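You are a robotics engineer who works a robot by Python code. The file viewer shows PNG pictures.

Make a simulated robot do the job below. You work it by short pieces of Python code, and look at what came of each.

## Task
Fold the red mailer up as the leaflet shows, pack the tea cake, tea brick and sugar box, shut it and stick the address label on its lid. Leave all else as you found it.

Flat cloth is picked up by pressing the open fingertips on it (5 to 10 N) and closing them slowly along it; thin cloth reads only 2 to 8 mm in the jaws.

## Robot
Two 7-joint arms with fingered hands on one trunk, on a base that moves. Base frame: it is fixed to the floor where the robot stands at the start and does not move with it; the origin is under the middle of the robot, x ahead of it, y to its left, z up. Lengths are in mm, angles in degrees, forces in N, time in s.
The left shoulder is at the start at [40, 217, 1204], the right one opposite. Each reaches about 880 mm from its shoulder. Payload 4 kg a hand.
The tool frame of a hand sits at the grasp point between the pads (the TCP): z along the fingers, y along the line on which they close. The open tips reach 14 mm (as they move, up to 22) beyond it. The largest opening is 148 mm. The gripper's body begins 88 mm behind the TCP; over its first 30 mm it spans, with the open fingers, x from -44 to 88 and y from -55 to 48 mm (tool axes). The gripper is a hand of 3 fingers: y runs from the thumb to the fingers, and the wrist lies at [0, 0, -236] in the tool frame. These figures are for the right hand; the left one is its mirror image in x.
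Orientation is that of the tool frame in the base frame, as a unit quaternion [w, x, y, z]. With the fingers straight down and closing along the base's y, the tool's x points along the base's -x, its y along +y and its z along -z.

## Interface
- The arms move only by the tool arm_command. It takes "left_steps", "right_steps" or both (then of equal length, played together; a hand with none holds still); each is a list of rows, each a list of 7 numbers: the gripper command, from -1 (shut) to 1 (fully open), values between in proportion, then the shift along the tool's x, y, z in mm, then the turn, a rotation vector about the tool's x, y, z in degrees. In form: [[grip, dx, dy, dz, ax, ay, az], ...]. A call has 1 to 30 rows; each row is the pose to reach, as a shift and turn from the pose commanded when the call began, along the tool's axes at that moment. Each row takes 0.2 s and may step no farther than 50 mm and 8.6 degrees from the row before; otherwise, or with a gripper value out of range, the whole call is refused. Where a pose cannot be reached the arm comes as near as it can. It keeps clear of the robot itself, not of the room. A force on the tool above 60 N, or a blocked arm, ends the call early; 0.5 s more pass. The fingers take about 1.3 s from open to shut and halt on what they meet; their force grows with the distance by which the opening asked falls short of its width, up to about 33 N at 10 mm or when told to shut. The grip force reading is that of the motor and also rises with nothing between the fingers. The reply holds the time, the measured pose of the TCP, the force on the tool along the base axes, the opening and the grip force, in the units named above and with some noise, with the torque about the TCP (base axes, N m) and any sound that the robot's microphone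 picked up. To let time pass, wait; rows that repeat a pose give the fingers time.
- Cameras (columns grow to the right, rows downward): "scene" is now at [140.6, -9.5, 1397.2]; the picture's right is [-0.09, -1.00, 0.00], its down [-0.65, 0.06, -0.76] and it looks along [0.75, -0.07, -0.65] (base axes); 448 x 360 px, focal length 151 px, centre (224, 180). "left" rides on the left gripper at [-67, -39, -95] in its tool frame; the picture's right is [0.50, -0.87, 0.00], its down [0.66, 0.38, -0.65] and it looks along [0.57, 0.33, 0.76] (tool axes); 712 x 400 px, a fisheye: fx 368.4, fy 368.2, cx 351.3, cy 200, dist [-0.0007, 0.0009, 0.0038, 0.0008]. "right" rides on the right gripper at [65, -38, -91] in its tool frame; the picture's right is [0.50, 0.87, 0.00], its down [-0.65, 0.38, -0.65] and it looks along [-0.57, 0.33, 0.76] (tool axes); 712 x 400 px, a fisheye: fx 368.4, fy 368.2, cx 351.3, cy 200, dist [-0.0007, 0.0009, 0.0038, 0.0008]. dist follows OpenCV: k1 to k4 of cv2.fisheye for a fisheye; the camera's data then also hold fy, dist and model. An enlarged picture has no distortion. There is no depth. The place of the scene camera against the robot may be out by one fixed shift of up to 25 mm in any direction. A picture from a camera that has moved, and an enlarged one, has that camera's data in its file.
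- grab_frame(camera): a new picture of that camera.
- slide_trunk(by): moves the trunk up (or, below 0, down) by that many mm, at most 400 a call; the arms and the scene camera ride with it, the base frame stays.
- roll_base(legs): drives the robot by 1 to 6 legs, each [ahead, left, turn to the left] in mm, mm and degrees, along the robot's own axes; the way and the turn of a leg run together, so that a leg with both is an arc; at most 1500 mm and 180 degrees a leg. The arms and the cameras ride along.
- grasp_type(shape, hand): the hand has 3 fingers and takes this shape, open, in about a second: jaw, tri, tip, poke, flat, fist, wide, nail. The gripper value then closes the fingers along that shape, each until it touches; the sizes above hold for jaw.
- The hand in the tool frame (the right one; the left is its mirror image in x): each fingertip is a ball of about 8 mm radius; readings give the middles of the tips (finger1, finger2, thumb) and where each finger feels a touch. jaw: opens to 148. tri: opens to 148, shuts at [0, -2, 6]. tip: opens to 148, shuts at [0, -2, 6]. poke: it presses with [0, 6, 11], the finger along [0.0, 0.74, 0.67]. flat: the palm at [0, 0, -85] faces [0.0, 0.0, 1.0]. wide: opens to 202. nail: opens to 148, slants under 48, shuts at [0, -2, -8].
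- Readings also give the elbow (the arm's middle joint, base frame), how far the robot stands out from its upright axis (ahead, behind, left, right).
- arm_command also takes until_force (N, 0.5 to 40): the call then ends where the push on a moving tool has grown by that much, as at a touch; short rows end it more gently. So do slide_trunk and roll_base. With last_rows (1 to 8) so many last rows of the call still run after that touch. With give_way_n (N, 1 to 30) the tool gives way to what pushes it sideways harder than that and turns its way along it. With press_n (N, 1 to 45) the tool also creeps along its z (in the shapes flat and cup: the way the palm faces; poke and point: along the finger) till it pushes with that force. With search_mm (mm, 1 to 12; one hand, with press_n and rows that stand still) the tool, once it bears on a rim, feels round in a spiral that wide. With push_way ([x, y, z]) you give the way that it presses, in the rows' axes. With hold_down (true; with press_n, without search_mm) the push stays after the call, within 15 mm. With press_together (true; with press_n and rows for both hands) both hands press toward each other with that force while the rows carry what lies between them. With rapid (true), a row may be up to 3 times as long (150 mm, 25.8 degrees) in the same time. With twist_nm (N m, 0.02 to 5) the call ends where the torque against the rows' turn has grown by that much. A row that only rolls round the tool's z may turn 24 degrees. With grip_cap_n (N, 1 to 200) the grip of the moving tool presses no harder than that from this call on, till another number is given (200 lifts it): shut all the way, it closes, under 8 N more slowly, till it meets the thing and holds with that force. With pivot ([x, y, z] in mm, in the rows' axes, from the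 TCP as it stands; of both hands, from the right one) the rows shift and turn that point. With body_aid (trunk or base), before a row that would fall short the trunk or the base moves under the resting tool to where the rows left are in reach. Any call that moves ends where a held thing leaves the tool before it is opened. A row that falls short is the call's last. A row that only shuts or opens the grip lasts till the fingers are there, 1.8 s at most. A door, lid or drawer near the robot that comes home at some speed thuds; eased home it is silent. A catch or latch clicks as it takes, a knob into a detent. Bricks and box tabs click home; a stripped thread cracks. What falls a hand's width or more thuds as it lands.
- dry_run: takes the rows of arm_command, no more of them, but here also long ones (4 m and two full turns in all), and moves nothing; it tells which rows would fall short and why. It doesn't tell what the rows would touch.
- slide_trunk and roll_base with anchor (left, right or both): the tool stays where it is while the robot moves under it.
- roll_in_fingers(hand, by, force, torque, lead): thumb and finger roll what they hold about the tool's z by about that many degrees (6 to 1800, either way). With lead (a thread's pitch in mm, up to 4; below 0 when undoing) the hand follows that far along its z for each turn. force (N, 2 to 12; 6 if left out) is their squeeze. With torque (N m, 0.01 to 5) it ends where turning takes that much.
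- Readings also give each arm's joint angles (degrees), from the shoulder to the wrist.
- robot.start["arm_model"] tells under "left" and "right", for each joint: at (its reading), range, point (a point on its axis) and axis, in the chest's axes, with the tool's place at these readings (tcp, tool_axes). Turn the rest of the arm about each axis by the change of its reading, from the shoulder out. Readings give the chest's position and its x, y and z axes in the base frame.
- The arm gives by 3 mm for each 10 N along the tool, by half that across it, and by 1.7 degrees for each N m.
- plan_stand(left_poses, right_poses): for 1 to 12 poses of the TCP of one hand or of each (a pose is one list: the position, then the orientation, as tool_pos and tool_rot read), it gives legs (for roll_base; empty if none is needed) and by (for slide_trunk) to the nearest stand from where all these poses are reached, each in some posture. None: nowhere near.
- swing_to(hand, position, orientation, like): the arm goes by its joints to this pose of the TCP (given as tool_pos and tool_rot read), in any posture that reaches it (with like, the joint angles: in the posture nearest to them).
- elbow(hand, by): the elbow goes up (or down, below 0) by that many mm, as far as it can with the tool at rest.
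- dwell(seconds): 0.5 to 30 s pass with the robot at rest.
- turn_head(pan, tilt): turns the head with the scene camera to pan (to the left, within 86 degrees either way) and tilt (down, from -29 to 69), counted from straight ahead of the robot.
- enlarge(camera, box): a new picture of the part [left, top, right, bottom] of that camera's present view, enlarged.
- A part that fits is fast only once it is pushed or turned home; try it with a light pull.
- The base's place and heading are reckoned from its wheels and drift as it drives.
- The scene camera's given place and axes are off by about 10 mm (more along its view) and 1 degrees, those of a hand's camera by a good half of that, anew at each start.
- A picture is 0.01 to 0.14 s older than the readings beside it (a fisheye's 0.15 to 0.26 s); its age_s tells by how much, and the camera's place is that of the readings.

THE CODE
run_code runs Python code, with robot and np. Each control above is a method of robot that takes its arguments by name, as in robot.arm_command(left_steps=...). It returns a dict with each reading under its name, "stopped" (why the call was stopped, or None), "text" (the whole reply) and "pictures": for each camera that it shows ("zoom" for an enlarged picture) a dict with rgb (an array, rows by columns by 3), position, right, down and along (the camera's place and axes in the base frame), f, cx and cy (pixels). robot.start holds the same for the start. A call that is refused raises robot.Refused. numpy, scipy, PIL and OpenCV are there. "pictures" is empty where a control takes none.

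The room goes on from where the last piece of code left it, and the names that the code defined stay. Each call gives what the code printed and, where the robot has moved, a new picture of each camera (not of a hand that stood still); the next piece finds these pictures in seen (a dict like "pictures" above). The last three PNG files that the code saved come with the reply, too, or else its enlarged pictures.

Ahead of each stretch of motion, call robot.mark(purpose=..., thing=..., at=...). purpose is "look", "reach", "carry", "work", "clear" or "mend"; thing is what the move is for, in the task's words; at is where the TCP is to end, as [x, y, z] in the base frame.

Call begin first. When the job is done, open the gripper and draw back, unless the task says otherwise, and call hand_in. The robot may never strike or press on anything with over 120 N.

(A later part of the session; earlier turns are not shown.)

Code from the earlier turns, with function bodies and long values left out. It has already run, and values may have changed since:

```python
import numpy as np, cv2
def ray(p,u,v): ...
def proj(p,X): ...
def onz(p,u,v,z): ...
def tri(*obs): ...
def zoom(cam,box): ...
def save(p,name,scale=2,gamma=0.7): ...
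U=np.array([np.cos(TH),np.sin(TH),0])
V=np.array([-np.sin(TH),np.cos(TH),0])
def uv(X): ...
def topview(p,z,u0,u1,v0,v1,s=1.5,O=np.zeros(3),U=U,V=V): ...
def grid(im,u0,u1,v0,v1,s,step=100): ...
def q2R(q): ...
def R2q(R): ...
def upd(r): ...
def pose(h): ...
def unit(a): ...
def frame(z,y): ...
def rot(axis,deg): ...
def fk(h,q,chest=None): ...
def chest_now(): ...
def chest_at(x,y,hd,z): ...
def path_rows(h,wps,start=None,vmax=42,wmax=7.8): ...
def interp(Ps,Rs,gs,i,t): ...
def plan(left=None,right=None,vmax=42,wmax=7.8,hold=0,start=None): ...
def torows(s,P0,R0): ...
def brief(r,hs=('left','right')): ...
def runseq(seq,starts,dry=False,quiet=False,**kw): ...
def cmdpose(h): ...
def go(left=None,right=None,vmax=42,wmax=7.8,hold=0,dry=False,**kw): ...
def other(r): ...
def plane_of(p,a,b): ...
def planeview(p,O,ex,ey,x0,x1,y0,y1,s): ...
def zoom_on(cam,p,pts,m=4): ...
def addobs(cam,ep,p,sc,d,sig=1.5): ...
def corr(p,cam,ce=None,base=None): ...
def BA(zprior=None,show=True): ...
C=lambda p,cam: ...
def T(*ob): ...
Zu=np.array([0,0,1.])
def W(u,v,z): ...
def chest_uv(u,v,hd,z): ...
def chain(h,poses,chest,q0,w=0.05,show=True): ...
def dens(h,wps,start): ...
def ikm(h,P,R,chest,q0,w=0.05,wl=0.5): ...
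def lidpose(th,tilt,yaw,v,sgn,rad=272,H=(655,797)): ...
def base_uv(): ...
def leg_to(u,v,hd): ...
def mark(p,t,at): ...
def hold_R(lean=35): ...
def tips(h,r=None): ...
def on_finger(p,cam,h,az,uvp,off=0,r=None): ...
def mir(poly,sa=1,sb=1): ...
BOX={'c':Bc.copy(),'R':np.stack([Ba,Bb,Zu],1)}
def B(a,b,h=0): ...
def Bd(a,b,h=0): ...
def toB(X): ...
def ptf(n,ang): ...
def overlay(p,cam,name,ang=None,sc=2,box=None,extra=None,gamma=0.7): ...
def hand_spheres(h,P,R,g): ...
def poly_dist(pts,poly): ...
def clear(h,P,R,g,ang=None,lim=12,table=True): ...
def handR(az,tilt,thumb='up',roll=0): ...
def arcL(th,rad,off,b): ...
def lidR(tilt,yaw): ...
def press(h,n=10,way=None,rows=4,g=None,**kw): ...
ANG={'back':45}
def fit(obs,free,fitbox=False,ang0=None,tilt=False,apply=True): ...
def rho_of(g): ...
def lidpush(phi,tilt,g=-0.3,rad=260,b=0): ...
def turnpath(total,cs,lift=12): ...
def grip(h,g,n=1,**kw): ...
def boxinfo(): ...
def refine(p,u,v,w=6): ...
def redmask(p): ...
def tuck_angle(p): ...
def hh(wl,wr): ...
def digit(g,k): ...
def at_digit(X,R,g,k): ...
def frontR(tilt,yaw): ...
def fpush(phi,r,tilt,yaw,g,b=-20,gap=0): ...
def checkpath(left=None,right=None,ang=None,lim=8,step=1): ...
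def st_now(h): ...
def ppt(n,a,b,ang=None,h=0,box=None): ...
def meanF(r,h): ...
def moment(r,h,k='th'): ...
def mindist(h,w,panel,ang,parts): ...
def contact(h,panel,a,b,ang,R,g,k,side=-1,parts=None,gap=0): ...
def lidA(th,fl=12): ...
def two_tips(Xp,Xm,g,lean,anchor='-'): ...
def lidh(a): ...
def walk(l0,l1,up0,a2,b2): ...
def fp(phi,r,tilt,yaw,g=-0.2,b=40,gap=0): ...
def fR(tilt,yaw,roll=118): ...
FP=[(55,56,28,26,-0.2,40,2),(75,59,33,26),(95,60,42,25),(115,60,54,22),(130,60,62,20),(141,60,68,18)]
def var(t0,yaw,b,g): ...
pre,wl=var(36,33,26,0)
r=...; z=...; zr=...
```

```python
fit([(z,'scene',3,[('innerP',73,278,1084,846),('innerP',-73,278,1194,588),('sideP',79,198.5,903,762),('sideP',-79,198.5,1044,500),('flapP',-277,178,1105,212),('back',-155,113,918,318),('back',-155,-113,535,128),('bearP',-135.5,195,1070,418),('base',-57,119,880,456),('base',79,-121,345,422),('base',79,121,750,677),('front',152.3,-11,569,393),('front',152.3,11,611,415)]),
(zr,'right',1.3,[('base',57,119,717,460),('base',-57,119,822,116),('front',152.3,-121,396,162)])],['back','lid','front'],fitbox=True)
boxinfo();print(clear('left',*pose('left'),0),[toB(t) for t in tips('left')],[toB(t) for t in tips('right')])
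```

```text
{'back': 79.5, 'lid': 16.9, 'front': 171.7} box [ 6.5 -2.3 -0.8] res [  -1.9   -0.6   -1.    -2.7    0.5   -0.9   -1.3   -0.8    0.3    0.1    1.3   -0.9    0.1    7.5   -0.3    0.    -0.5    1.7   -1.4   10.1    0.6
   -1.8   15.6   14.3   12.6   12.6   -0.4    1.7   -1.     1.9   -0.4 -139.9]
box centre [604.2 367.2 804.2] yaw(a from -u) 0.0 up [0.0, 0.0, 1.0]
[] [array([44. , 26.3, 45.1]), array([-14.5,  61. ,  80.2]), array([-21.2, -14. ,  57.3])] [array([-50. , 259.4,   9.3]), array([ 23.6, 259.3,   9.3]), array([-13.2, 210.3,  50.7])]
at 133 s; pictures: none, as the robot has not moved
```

```python
ANG['front']=138
fit([(z,'scene',3,[('innerP',73,278,1084,846),('innerP',-73,278,1194,588),('sideP',79,198.5,903,762),('sideP',-79,198.5,1044,500),('flapP',-277,178,1105,212),('back',-155,113,918,318),('back',-155,-113,535,128),('bearP',-135.5,195,1070,418),('base',-57,119,880,456),('base',79,-121,345,422),('base',79,121,750,677),('front',152.3,-11,569,393),('front',152.3,11,611,415)]),
(zr,'right',1.3,[('base',57,119,717,460),('base',-57,119,822,116)])],['back','lid','front'],fitbox=True)
boxinfo();print(clear('left',*pose('left'),0),[toB(t) for t in tips('left')])
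overlay(z,'scene','a.png',sc=3);p=robot.grab_frame(camera='left')['pictures']['left'];overlay(p,'left','b.png',sc=1.7)
```

```text
{'back': 81.5, 'lid': 14.3, 'front': 132.5} box [ 3.2 -0.3 -0.9] res [-4.  -0.6 -0.7 -1.6 -1.  -2.  -0.5 -0.6  0.8  0.4  1.7 -0.1  2.1  6.1 -0.1  1.5  0.5  0.9  0.6  5.7 -0.3 -3.8  1.3  2.  -0.5  1.3 -0.9 -0.6 -0.1
  0. ]
box centre [607.4 367.7 804.2] yaw(a from -u) -0.8 up [0.0, 0.0, 1.0]
['front-:f2tip=-2'] [array([46.7, 27.5, 45.1]), array([-12.2,  61.3,  80.2]), array([-17.8, -13.8,  57.3])]
at 133 s; pictures: a.png, b.png
```

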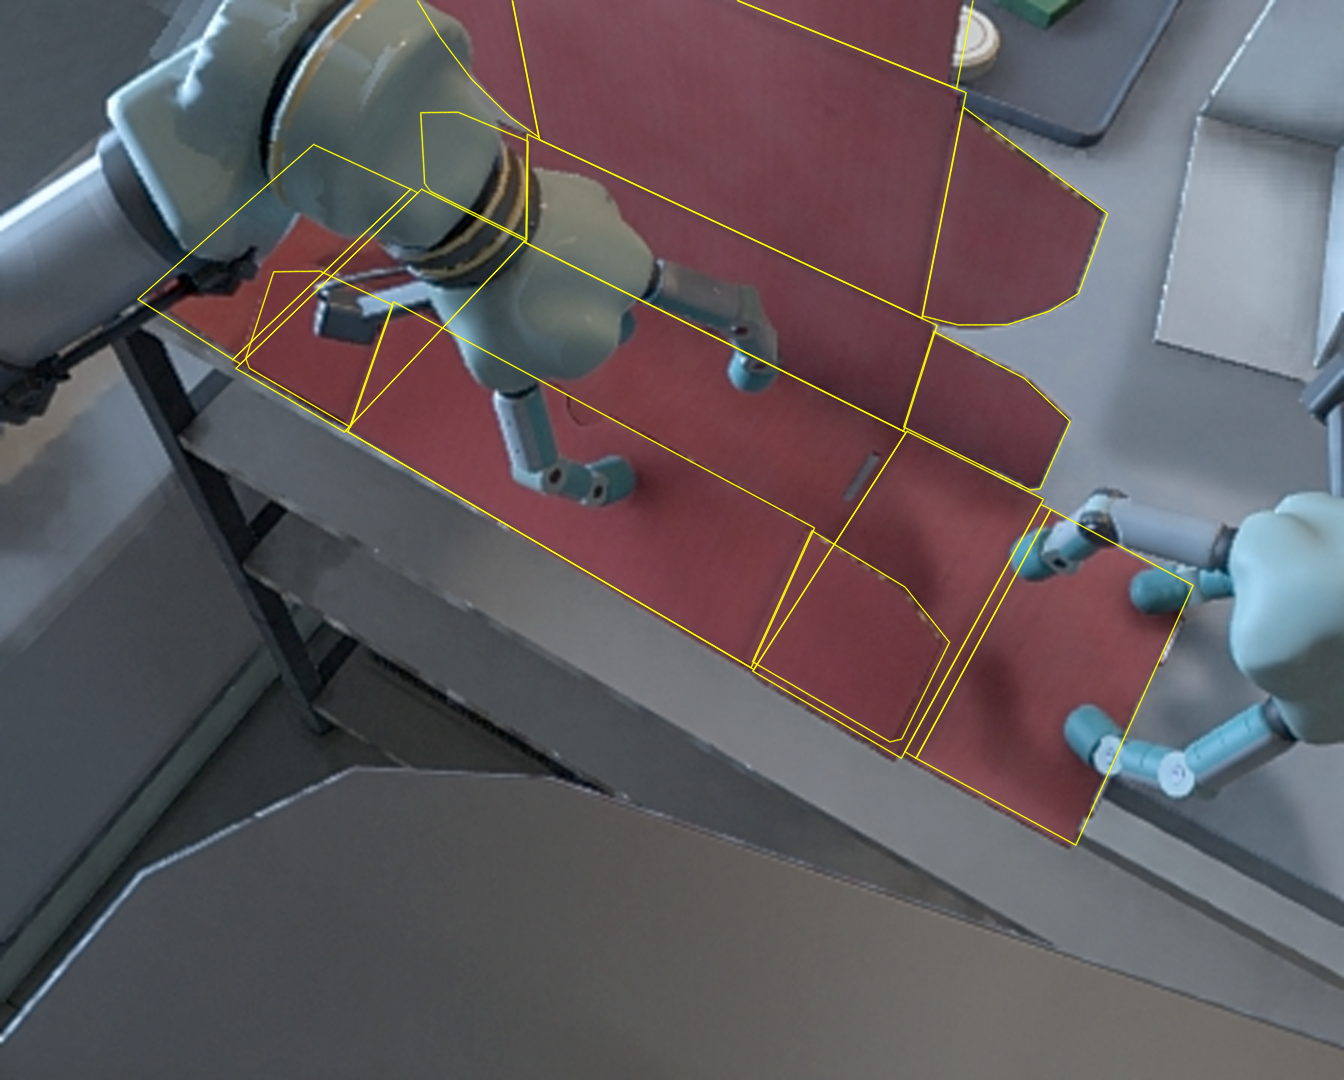

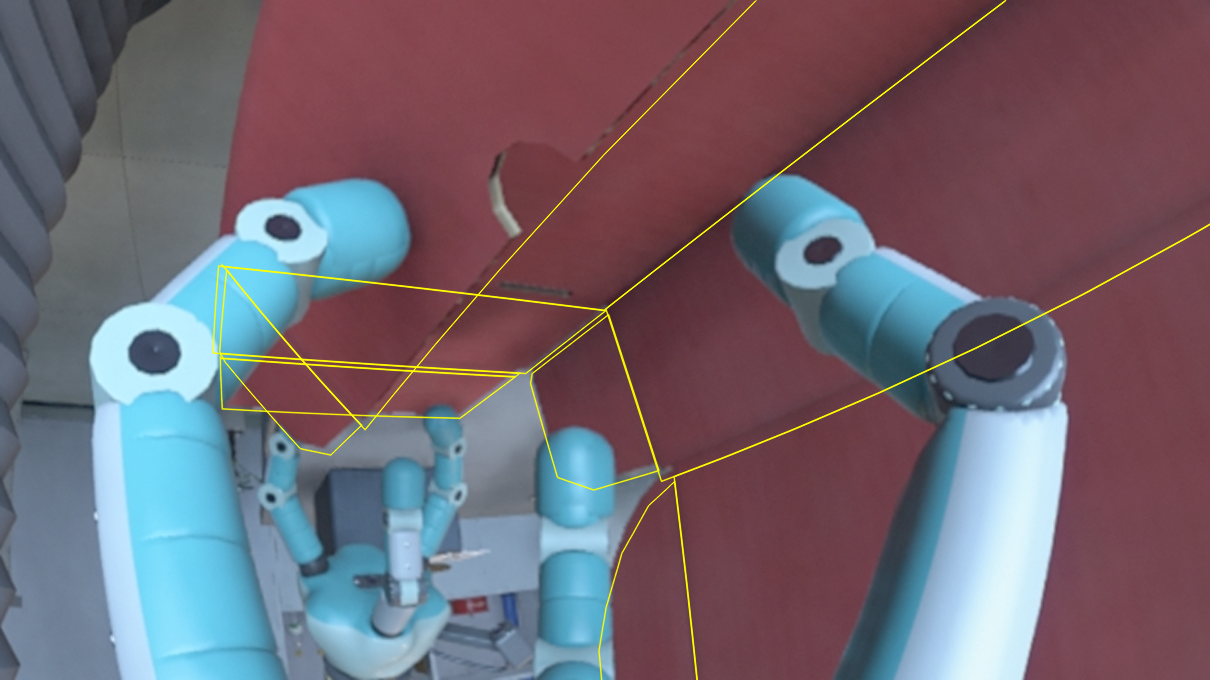

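```python
P,R=cmdpose('left')
r=go(left=[(P-Zu*10+U*3,R,None)],vmax=3,hold=4);print(meanF(r,'left'),[toB(t) for t in tips('left')])
ANG['front']=145
z=zoom('scene',[150,140,300,260]);overlay(z,'scene','a.png',sc=3);p=robot.grab_frame(camera='left')['pictures']['left'];overlay(p,'left','b.png',sc=1.7)
```

```text
left pos [665.9 196.6 864.2] uv [601.6 346.6 864.2] F [-3.5 -0.2 10.4] w 73.4 gf 0.1 elb [ 297.  567. 1000.] q [  35.   40.  -44.  115. -154.   98.   69.]
t 135.3 stopped None ['left_mean force: [-4.2, 0.71, 11.25]', 'left_touch: [[-41.2, 18.4, 14.9], -, -]', 'right_mean force: [0.24, 0.13, 20.48]', 'right_still pressing with: 20', 'right_touch: [[35.1, 24.6, 14.5], [-35.1, 25.1, 14.4], -]', "left joints allow a turn about the tool's z of: [320.0, -110.0]"]
[ 4.2  0.4 11.2] [array([45.1, 26.5, 39.5]), array([-15.1,  59.3,  73.7]), array([-20.2, -15.8,  51. ])]
at 135 s; pictures: scene, left, a.png, b.png
```

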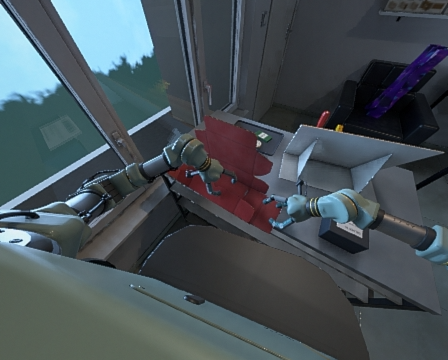

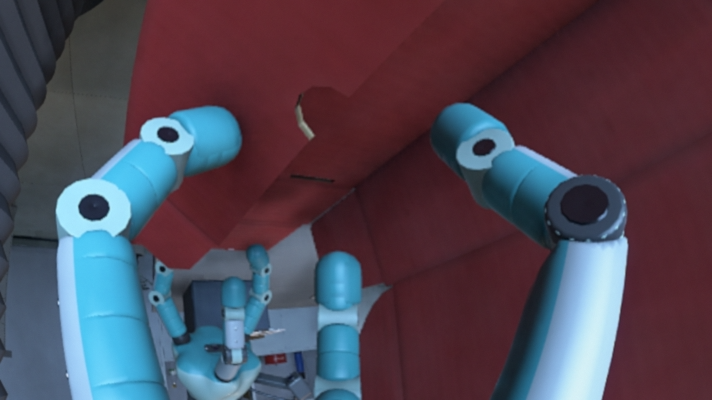

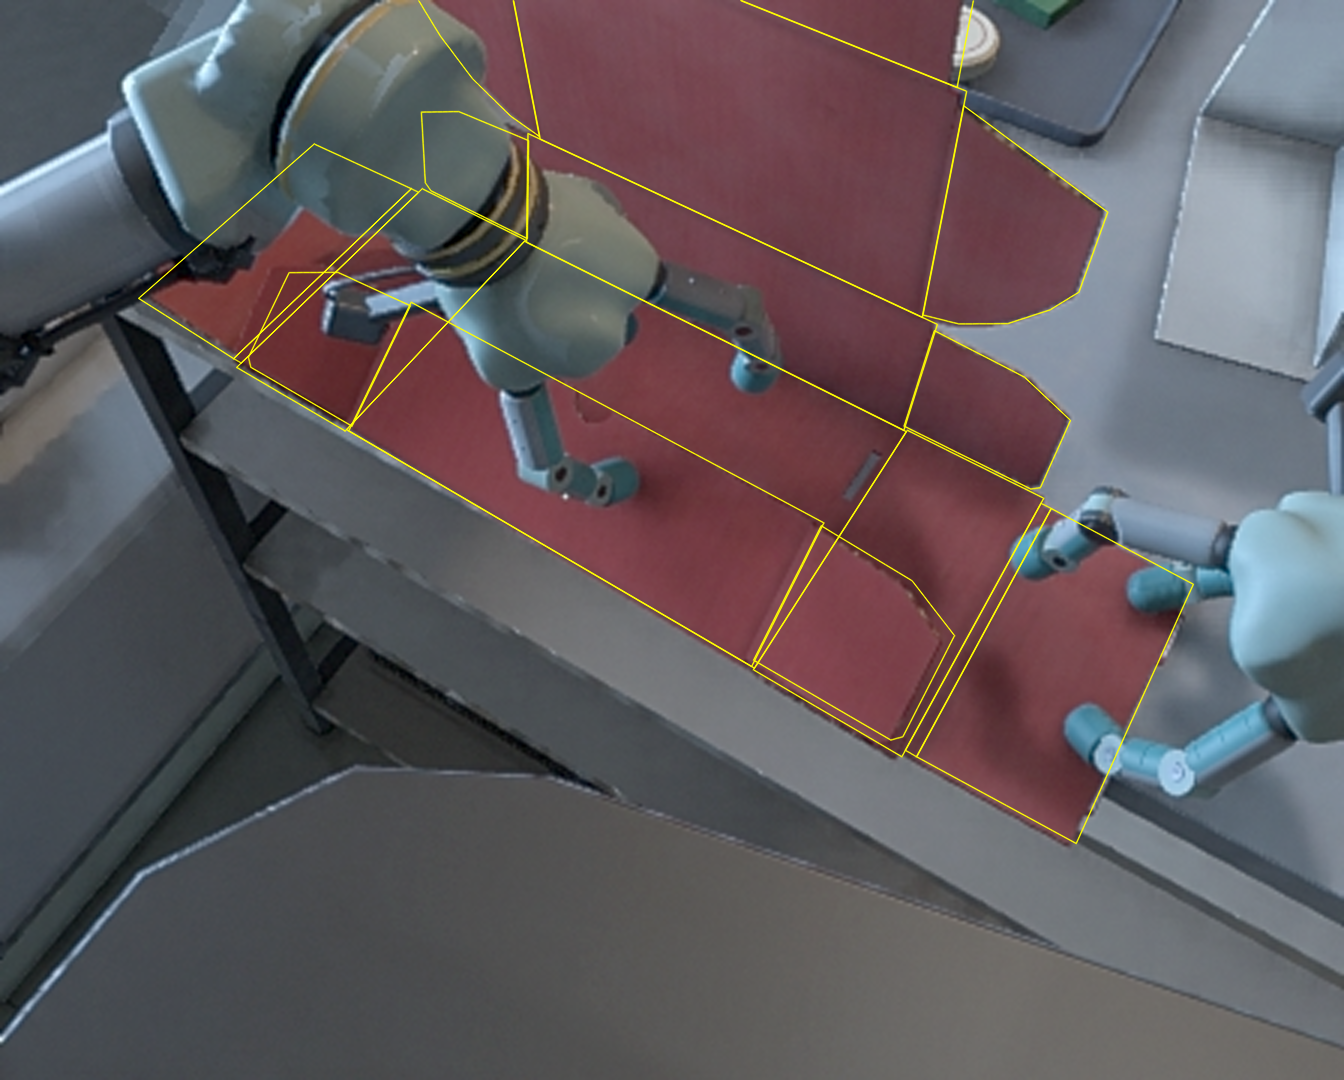

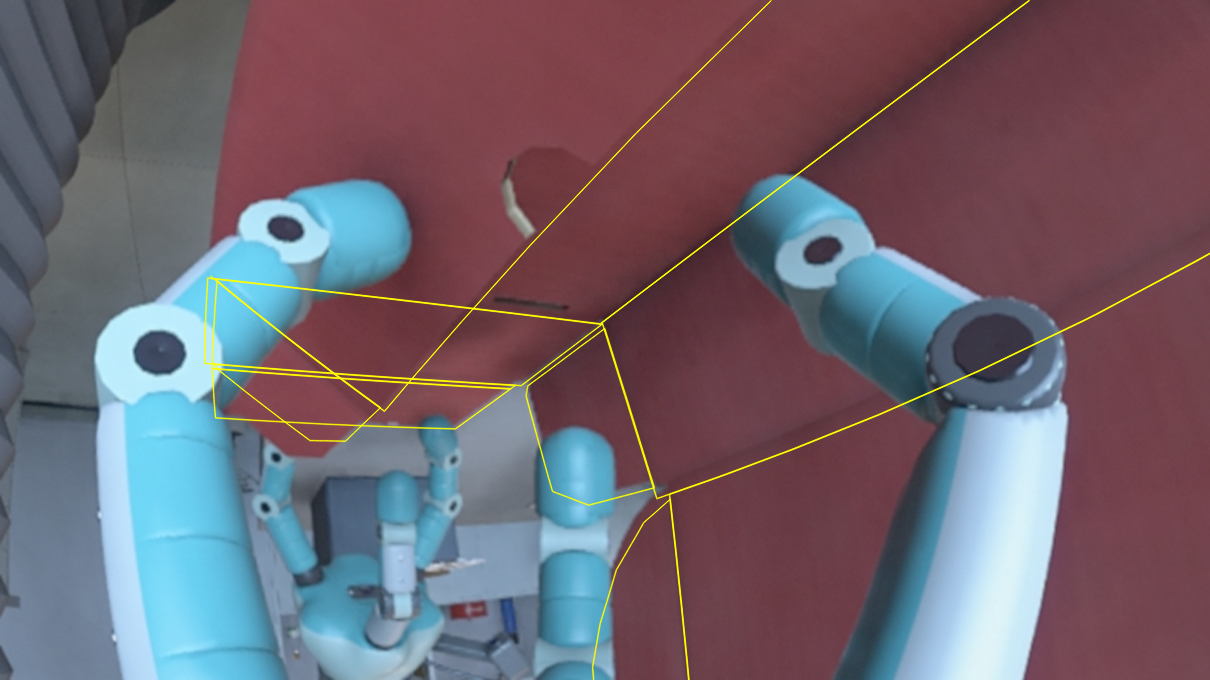

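```python
def sideR(s,lean,fwd=0,roll=0):
    """s=-1 left side, +1 right side of the box. Thumb outside, wrist leaned outward by lean and toward the front by fwd"""
    l=np.radians(lean);f=np.radians(fwd);z=Bd(-np.sin(f),-s*np.sin(l)*np.cos(f),-np.cos(l)*np.cos(f))
    return frame(z,Bd(0,-s,0))@rot([0,0,1],roll+1e-9)
ANG.update(front=78,back=80,lid=17)
RE=sideR(-1,22);gE=-0.15
print([toB(BOX['c']+RE@digit(gE,k)) for k in('f+','f-','th')])
P,R=cmdpose('left')
w0=at_digit(B(-101,-222,50),RE,gE,'f+')
wl=[(P+Zu*25-U*8,R,0),(P+Zu*75-U*25,R,0),(B(10,-190,150),sideR(-1,25,8),gE),at_digit(B(-80,-235,85),RE,gE,'f+'),w0]
checkpath(wl);r=go(left=wl,dry=True)
if 'every row' in r['text']:
    mark('reach','red mailer',w0[0])
    r=go(left=wl,vmax=30,hold=2)
    z=zoom('scene',[150,140,300,260]);overlay(z,'scene','a.png',sc=3)
    zr=zoom('right',[0,0,300,300]);overlay(zr,'right','b.png',sc=1.3)
```

```text
[array([-34.2,  20.5,   1.8]), array([34.2, 20.5,  1.8]), array([ -0. , -34.3, -20.3])]
21 steps
14 rows; left hand would fall short: row 13, 14 (row 13: the arm is stretched; short by 20.0 mm and 0.0 degrees; the last pose is in reach with the trunk moved by -100.0 mm; with body_aid the robot looks for a place from which the rows are in reach)
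left fingertips at the last pose, as now bent (base frame): [[759.0, 421.0, 854.0], [833.0, 402.0, 854.0], [811.0, 473.0, 829.0]]
at 135 s; pictures: scene
```

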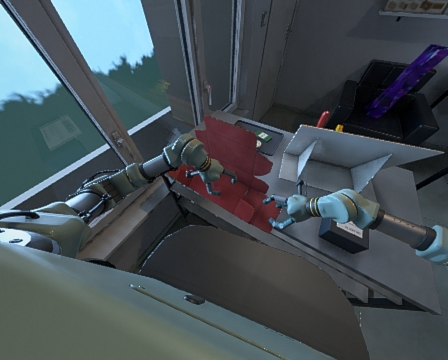

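```python
RE=sideR(-1,18,16)
def earA(s,pb=None,pf=None,wall=None):
    n='P' if s>0 else 'M';d=dict(ANG)
    if pb is not None:d['bear'+n]=pb
    if pf is not None:d['fear'+n]=pf
    if wall:d['back']=wall;d['front']=wall
    return d
def ear_ball(s,which,psi,r,hh_,wall):
    n=('bear' if which=='b' else 'fear')+('P' if s>0 else 'M');sa=-1 if which=='b' else 1
    return ppt(n,sa*(78+hh_),s*(120.5+r),earA(s,psi,psi,wall),h=-10)
w0=at_digit(B(-104,-220,50),RE,gE,'f+')
st1=[at_digit(ear_ball(-1,'b',0,62,48,80)+Bd(-4,0,0),RE,gE,'f+')]+[at_digit(ear_ball(-1,'b',p,r_,46,82),RE,gE,'f+') for p,r_ in ((20,60),(40,57),(60,54),(80,52))]
for w,p in zip(st1,(0,20,40,60,80)):print(p,toB(w[0]+w[1]@digit(gE,'f+')),clear('left',*w,earA(-1,p)))
wl=[(P+Zu*25-U*8,R,0),(P+Zu*75-U*25,R,0),(B(10,-190,150),sideR(-1,22,12),gE),at_digit(B(-80,-235,85),RE,gE,'f+'),w0]
checkpath(wl);r=go(left=wl+st1,dry=True)
if 'every row' in r['text']:
    mark('reach','red mailer',w0[0])
    r=go(left=wl,vmax=30,hold=2)
    z=zoom('scene',[150,140,300,260]);overlay(z,'scene','a.png',sc=3)
    zr=zoom('right',[0,0,300,300]);overlay(zr,'right','b.png',sc=1.3)
```

```text
0 [ -99.7 -181.4   45.3] ['bearM-:f12=1', 'innerM+:thtip=11']
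20 [ -73.  -179.2   46.8] ['bearM-:f12=-5']
40 [ -55.4 -169.6   49.3] ['bearM-:f12=-4']
60 [ -42.8 -155.3   51.1] ['bearM-:f12=-4']
80 [ -35.2 -138.6   52.1] ['bearM-:f12=-2']
21 steps
19 rows; every row is in reach
left fingertips at the last pose, as now bent (base frame): [[677.0, 356.0, 835.0], [748.0, 337.0, 857.0], [734.0, 408.0, 827.0]]
left pos [805.  431.4 844.1] uv [682.  607.4 844.1] F [0.3 0.2 0. ] w 63.0 gf 0.0 elb [ 353.  587. 1074.] q [  53.   40.  -40.   52. -134.   96.   42.]
t 140.1 stopped None ['left_mean force: [-0.04, 0.08, 0.01]', 'right_mean force: [1.1, -0.17, 20.32]', 'right_still pressing with: 20', 'right_touch: [[35.1, 25.9, 14.9], [-35.1, 26.0, 15.2], -]', "left joints allow a turn about the tool's z of: [220.0, -140.0]"]
at 140 s; pictures: scene, left, a.png, b.png
```

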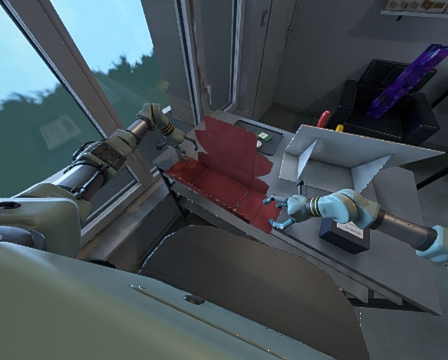

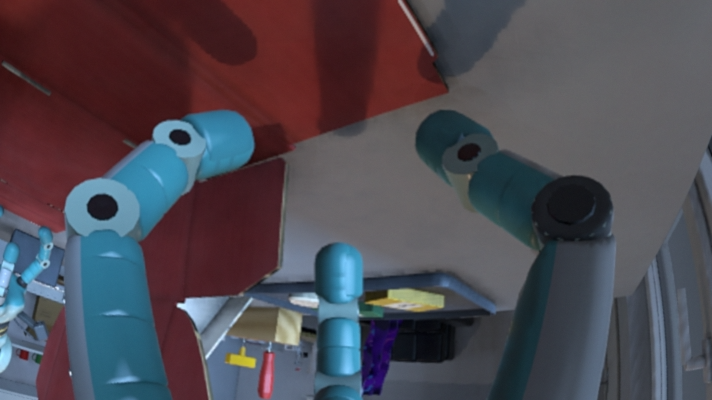

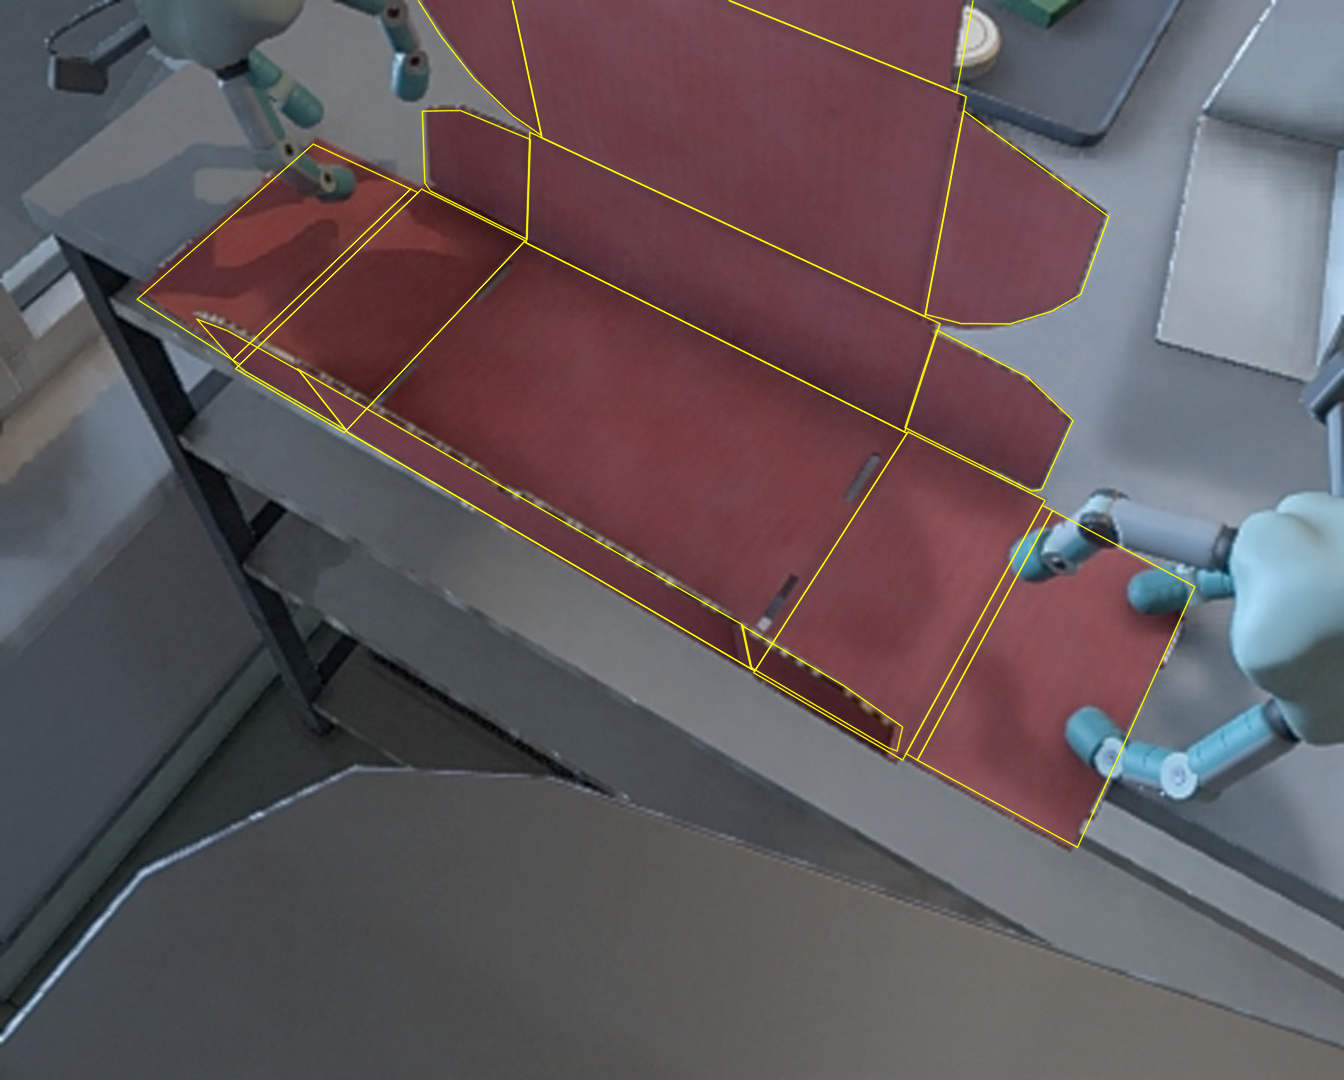

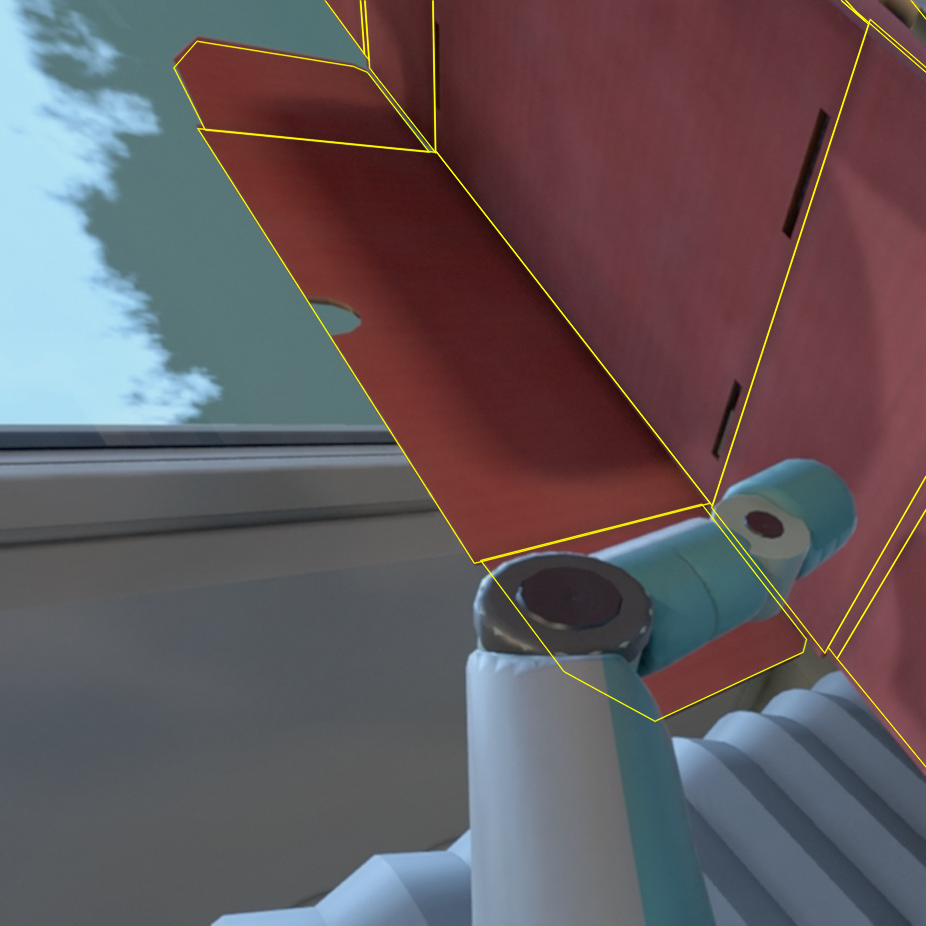

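```python
ES=((20,60,82),(40,57,83),(60,54,84),(80,52,85),(100,51,85),(120,52,85),(132,53,85),(141,54,85))
def ear_stroke(h,s,which,R,g,k,hh_=44):
    n=('bear' if which=='b' else 'fear')+('P' if s>0 else 'M');sa=-1 if which=='b' else 1
    out=[contact(h,n,sa*(78+hh_),s*(120.5+62),earA(s,0,0),R,g,k,parts=({'f+':'f1','f-':'f2','th':'th'}[k],),gap=4)]
    for p,r_,wall in ES:out.append(contact(h,n,sa*(78+hh_),s*(120.5+r_),earA(s,p,p,wall),R,g,k,parts=({'f+':'f1','f-':'f2','th':'th'}[k],)))
    return out
st1=ear_stroke('left',-1,'b',RE,gE,'f+')
for w,e in zip(st1[1:],ES):print(e[0],toB(w[0]+w[1]@digit(gE,'f+')),clear('left',*w,dict(earA(-1,e[0]),back=e[2])))
r=go(left=st1,dry=True)
if 'every row' in r['text']:
    mark('work','red mailer',st1[-1][0])
    r=go(left=st1,vmax=13,hold=3);print(meanF(r,'left'),[toB(t) for t in tips('left')])
    ANG.update(bearM=140,back=84)
    z=zoom('scene',[160,130,260,220]);overlay(z,'scene','a.png',sc=2.5)
    p=robot.grab_frame(camera='left')['pictures']['left'];overlay(p,'left','b.png',sc=1.7)
```

```text
20 [ -75.1 -180.1   44.5] ['bearM-:f12=-1', 'innerM+:thtip=10']
40 [ -55.5 -170.6   46.8] ['bearM-:f12=-1']
60 [ -41.3 -156.1   47.8] ['bearM-:f12=-1']
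80 [ -32.5 -139.1   47.8] ['bearM-:f12=-1']
100 [ -29.8 -121.3   48.1] ['bearM-:f12=-1']
120 [ -31.5 -103.    47.9] ['bearM-:f12=-1']
132 [-35.3 -92.3  47.6] ['bearM-:f12=-1']
141 [-39.6 -84.7  47.2] ['bearM-:f12=-1']
9 rows; every row is in reach
left fingertips at the last pose, as now bent (base frame): [[672.0, 304.0, 830.0], [736.0, 289.0, 849.0], [723.0, 349.0, 823.0]]
left pos [709.1 315.8 840.8] uv [615.8 472.6 840.8] F [-0.4  0.1  0.8] w 62.8 gf 0.2 elb [ 280.  592. 1020.] q [  35.   45.  -35.   96. -142.   97.   73.]
t 144.6 stopped None ['left_mean force: [-0.24, 0.26, 0.51]', 'left_touch: [-, [51.3, 31.9, -6.1], -]', 'right_mean force: [1.37, 0.03, 20.62]', 'right_still pressing with: 20', 'right_touch: [[34.4, 25.6, 15.1], [-35.8, 26.2, 15.5], -]', "left joints allow a turn about the tool's z of: [260.0, -110.0]"]
[ 0.3 -0.2  0.5] [array([ 26.3, -83.4,  27.8]), array([-40.2, -83. ,  47.6]), array([ -11.5, -140.8,   19.6])]
at 145 s; pictures: scene, left, a.png, b.png
```

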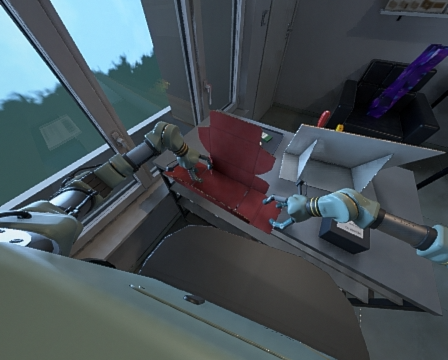

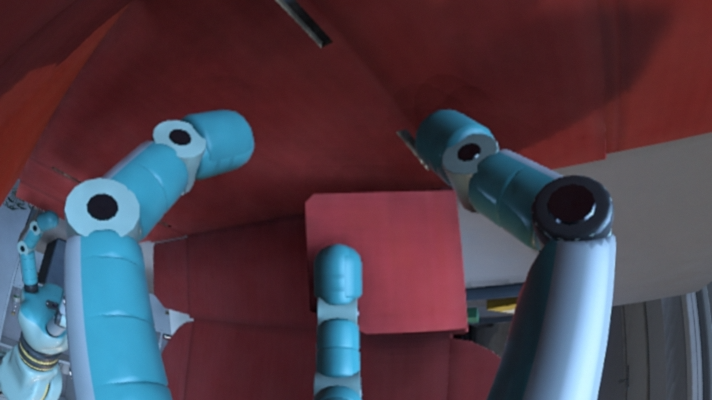

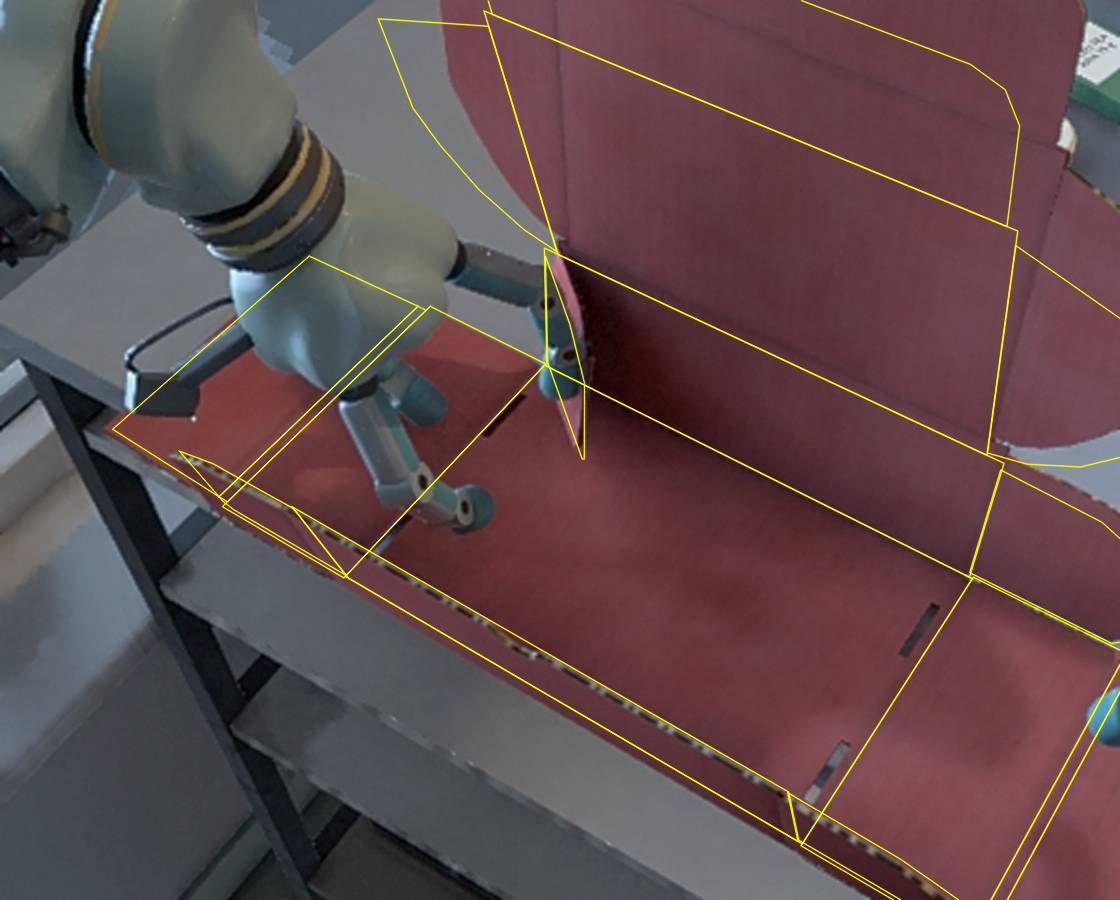

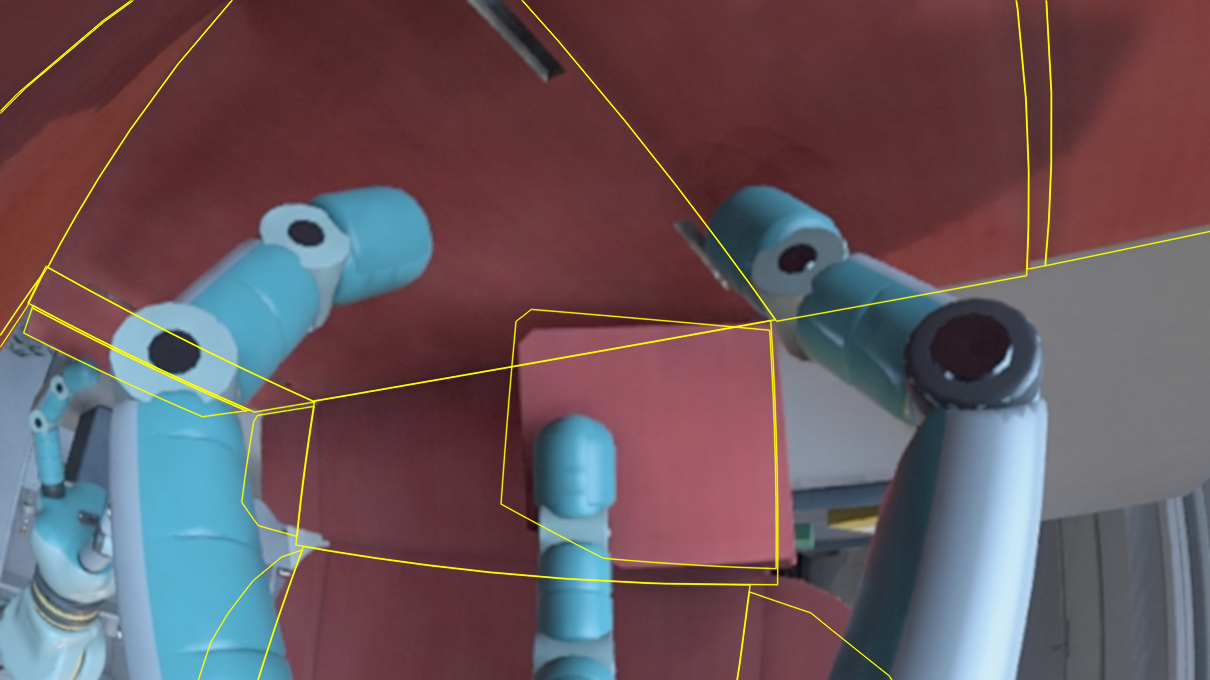

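```python
fit([(z,'scene',2.5,[('back',-155,113,996,440),('back',-155,-113,566,238),('lid',-310,113,1066,150),('bearM',-85,-195,583,455),('base',-57,119,938,606)]),(p,'left',1.7,[('bearM',-81,-191,531,329),('bearM',-150.5,-120.5,794,560),('back',-155,113,328,545)])],['back','lid','bearM'])
RF=sideR(-1,22,4);gF=-0.4
ANG.update(bearM=77)
st2=ear_stroke('left',-1,'f',RF,gF,'f-')
for w,e in zip(st2[1:],ES):print(e[0],toB(w[0]+w[1]@digit(gF,'f-')),clear('left',*w,dict(earA(-1,None,e[0]),front=e[2])))
back=[at_digit(B(-31,-115,48),RE,gE,'f+'),at_digit(B(-28,-160,50),RE,gE,'f+'),at_digit(B(45,-212,48),RF,gF,'f-'),at_digit(B(104,-214,44),RF,gF,'f-')]
checkpath(back+st2[:1]);r=go(left=back+st2,dry=True)
```

```text
{'back': 75.3, 'lid': 13.2, 'bearM': 138.7} box [] res [ 0.7  0.2  2.8  2.4  2.7  1.6 -0.3 -4.   2.9  0.4  0.1  0.6 -2.2  1.4 -3.1  0.9]
20 [  72.7 -179.2   44.8] ['fearM-:f2tip=-1']
40 [  54.3 -169.6   46.9] ['fearM-:f2tip=-1']
60 [  40.8 -155.3   47.8] ['fearM-:f2tip=-1', 'bearM-:f12=8']
80 [  32.4 -138.6   47.9] ['fearM-:f2tip=-1', 'bearM-:f12=-9']
100 [  29.6 -122.3   48.1] ['fearM-:f22=-1', 'bearM+:f11=-0']
120 [  29.3 -106.9   48.1] ['fearM-:f21=-1', 'bearM-:thtip=8']
132 [ 30.7 -97.5  48. ] ['fearM-:f21=-0', 'bearM+:thtip=6']
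141 [ 33.  -90.   47.8] ['fearM-:f21=-0', 'bearM+:th2=8']
12 steps
   (1, ['l:bearM+:f11=7'])
   (2, ['l:bearM-:f12=-8'])
   (10, ['l:fearM-:f2tip=5'])
   (11, ['l:fearM-:f2tip=3'])
16 rows; every row is in reach
left fingertips at the last pose, as now bent (base frame): [[658.0, 309.0, 851.0], [724.0, 291.0, 857.0], [706.0, 353.0, 832.0]]
at 145 s; pictures: scene
```

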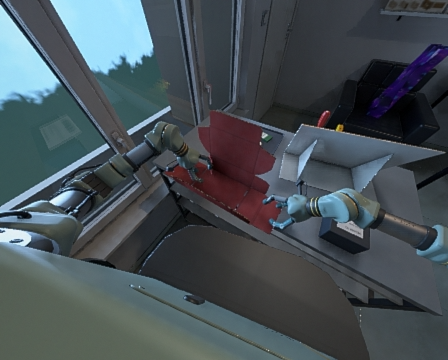

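```python
RF=sideR(-1,22,2);gF=-0.03
def joint_stroke(h,s,R,g,k,bend=-85):
    out=ear_stroke(h,s,'f',R,g,k)[:4]
    for b_ in (138,120,102,abs(bend)):out.append(at_digit(B(0,s*b_,48),R,g,'f'))
    return out
st2=joint_stroke('left',-1,RF,gF,'f-',88)
def ear_angle_at(h,w,s,which,wall):
    n=('bear' if which=='b' else 'fear')+('P' if s>0 else 'M')
    for p in range(160,-1,-1):
        if mindist(h,w,n,earA(s,p,p,wall),('f1','f2'))<=0:return p
for w in st2:print(toB(w[0]+w[1]@digit(gF,'f-')),toB(w[0]+w[1]@digit(gF,'f+')),[ear_angle_at('left',w,-1,x,wall) for x in 'fb' for wall in (78,84)],[c for c in clear('left',*w) if 'ear' not in c])
back=[at_digit(B(-33,-115,48),RE,gE,'f+'),at_digit(B(-34,-165,50),RE,gE,'f+'),at_digit(B(50,-212,48),RF,gF,'f-'),at_digit(B(104,-214,44),RF,gF,'f-')]
checkpath(back+st2[:1]);r=go(left=back+st2,dry=True)
```

```text
[ 100.3 -181.4   39.9] [  24.4 -181.4   42.7] [None, None, None, None] ['innerM+:thtip=9']
[  72.7 -179.2   44.8] [  -3.2 -179.2   47.7] [23, 18, None, None] []
[  54.3 -169.6   46.9] [ -21.6 -169.6   49.8] [43, 39, 57, 57] []
[  40.8 -155.3   47.8] [ -35.1 -155.3   50.7] [62, 60, 65, 63] []
[  38.  -138.    46.6] [ -38.  -138.    49.4] [80, 80, 80, 80] []
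[  38.  -120.    46.6] [ -38.  -120.    49.4] [102, 103, 101, 103] []
[  38.  -102.    46.6] [ -38.  -102.    49.4] [122, 127, 121, 125] []
[ 38.  -88.   46.6] [-38.  -88.   49.4] [135, 141, 133, 139] []
13 steps
   (1, ['l:bearM+:f11=7'])
   (2, ['l:bearM+:f11=-9'])
   (3, ['l:bearM-:f12=3'])
   (11, ['l:fearM-:f2tip=5'])
   (12, ['l:fearM-:f2tip=3'])
15 rows; every row is in reach
left fingertips at the last pose, as now bent (base frame): [[666.0, 311.0, 848.0], [732.0, 293.0, 851.0], [713.0, 356.0, 828.0]]
at 145 s; pictures: scene
```

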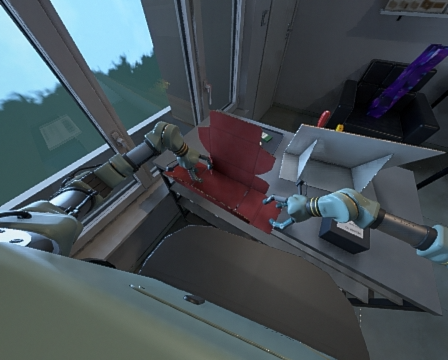

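```python
def joint_stroke(h,s,R,g,k,bend=87):
    out=ear_stroke(h,s,'f',R,g,k,46)[:4]
    for b_,h_ in ((138,52),(120,50),(102,45),(bend,40)):out.append(at_digit(B(0,s*b_,h_),R,g,'f'))
    return out
st2=joint_stroke('left',-1,RF,gF,'f-')
mark('reach','red mailer',st2[0][0])
r=go(left=back+st2[:1],vmax=24)
mark('work','red mailer',st2[-1][0])
r=go(left=st2[1:],vmax=13,hold=3);print(meanF(r,'left'),[toB(t) for t in tips('left')])
ANG.update(bearM=140,fearM=140,back=78,front=78)
z=zoom('scene',[160,130,260,220]);overlay(z,'scene','a.png',sc=2.5)
p=robot.grab_frame(camera='right')['pictures']['right'];zr=zoom('right',[0,0,260,260]);overlay(zr,'right','b.png',sc=1.3)
```

```text
left pos [666.2 428.8 843.8] uv [547.7 572.5 843.8] F [-0.6 -0.8 -0.1] w 71.4 gf 0.1 elb [ 261.  628. 1075.] q [  41.   54.  -40.   79. -130.  109.   53.]
t 147.7 stopped None ['right_still pressing with: 20', 'right_touch: [[34.4, 27.1, 14.9], [-36.2, 26.1, 15.0], -]', "left joints allow a turn about the tool's z of: [230.0, -140.0]"]
left pos [703.7 322.1 840.1] uv [609.1 477.5 840.1] F [0.5 2.4 0. ] w 72.5 gf 0.1 elb [ 323.  582. 1046.] q [  45.   42.  -43.   81. -138.  111.   64.]
t 151.4 stopped None ['left_mean force: [0.45, 1.55, 0.54]', 'left_touch: [[-55.2, 32.8, -8.2], [55.8, 34.1, -7.9], -]', 'right_mean force: [1.32, -0.47, 18.37]', 'right_still pressing with: 20', 'right_touch: [[36.4, 25.6, 15.0], [-35.2, 26.3, 14.3], -]', "left joints allow a turn about the tool's z of: [250.0, -120.0]"]
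[-0.1 -1.6  0.5] [array([ 38.2, -86.6,  37. ]), array([-37.7, -88.1,  41. ]), array([  -0.6, -148.3,   13.6])]
at 152 s; pictures: scene, left, a.png, b.png
```

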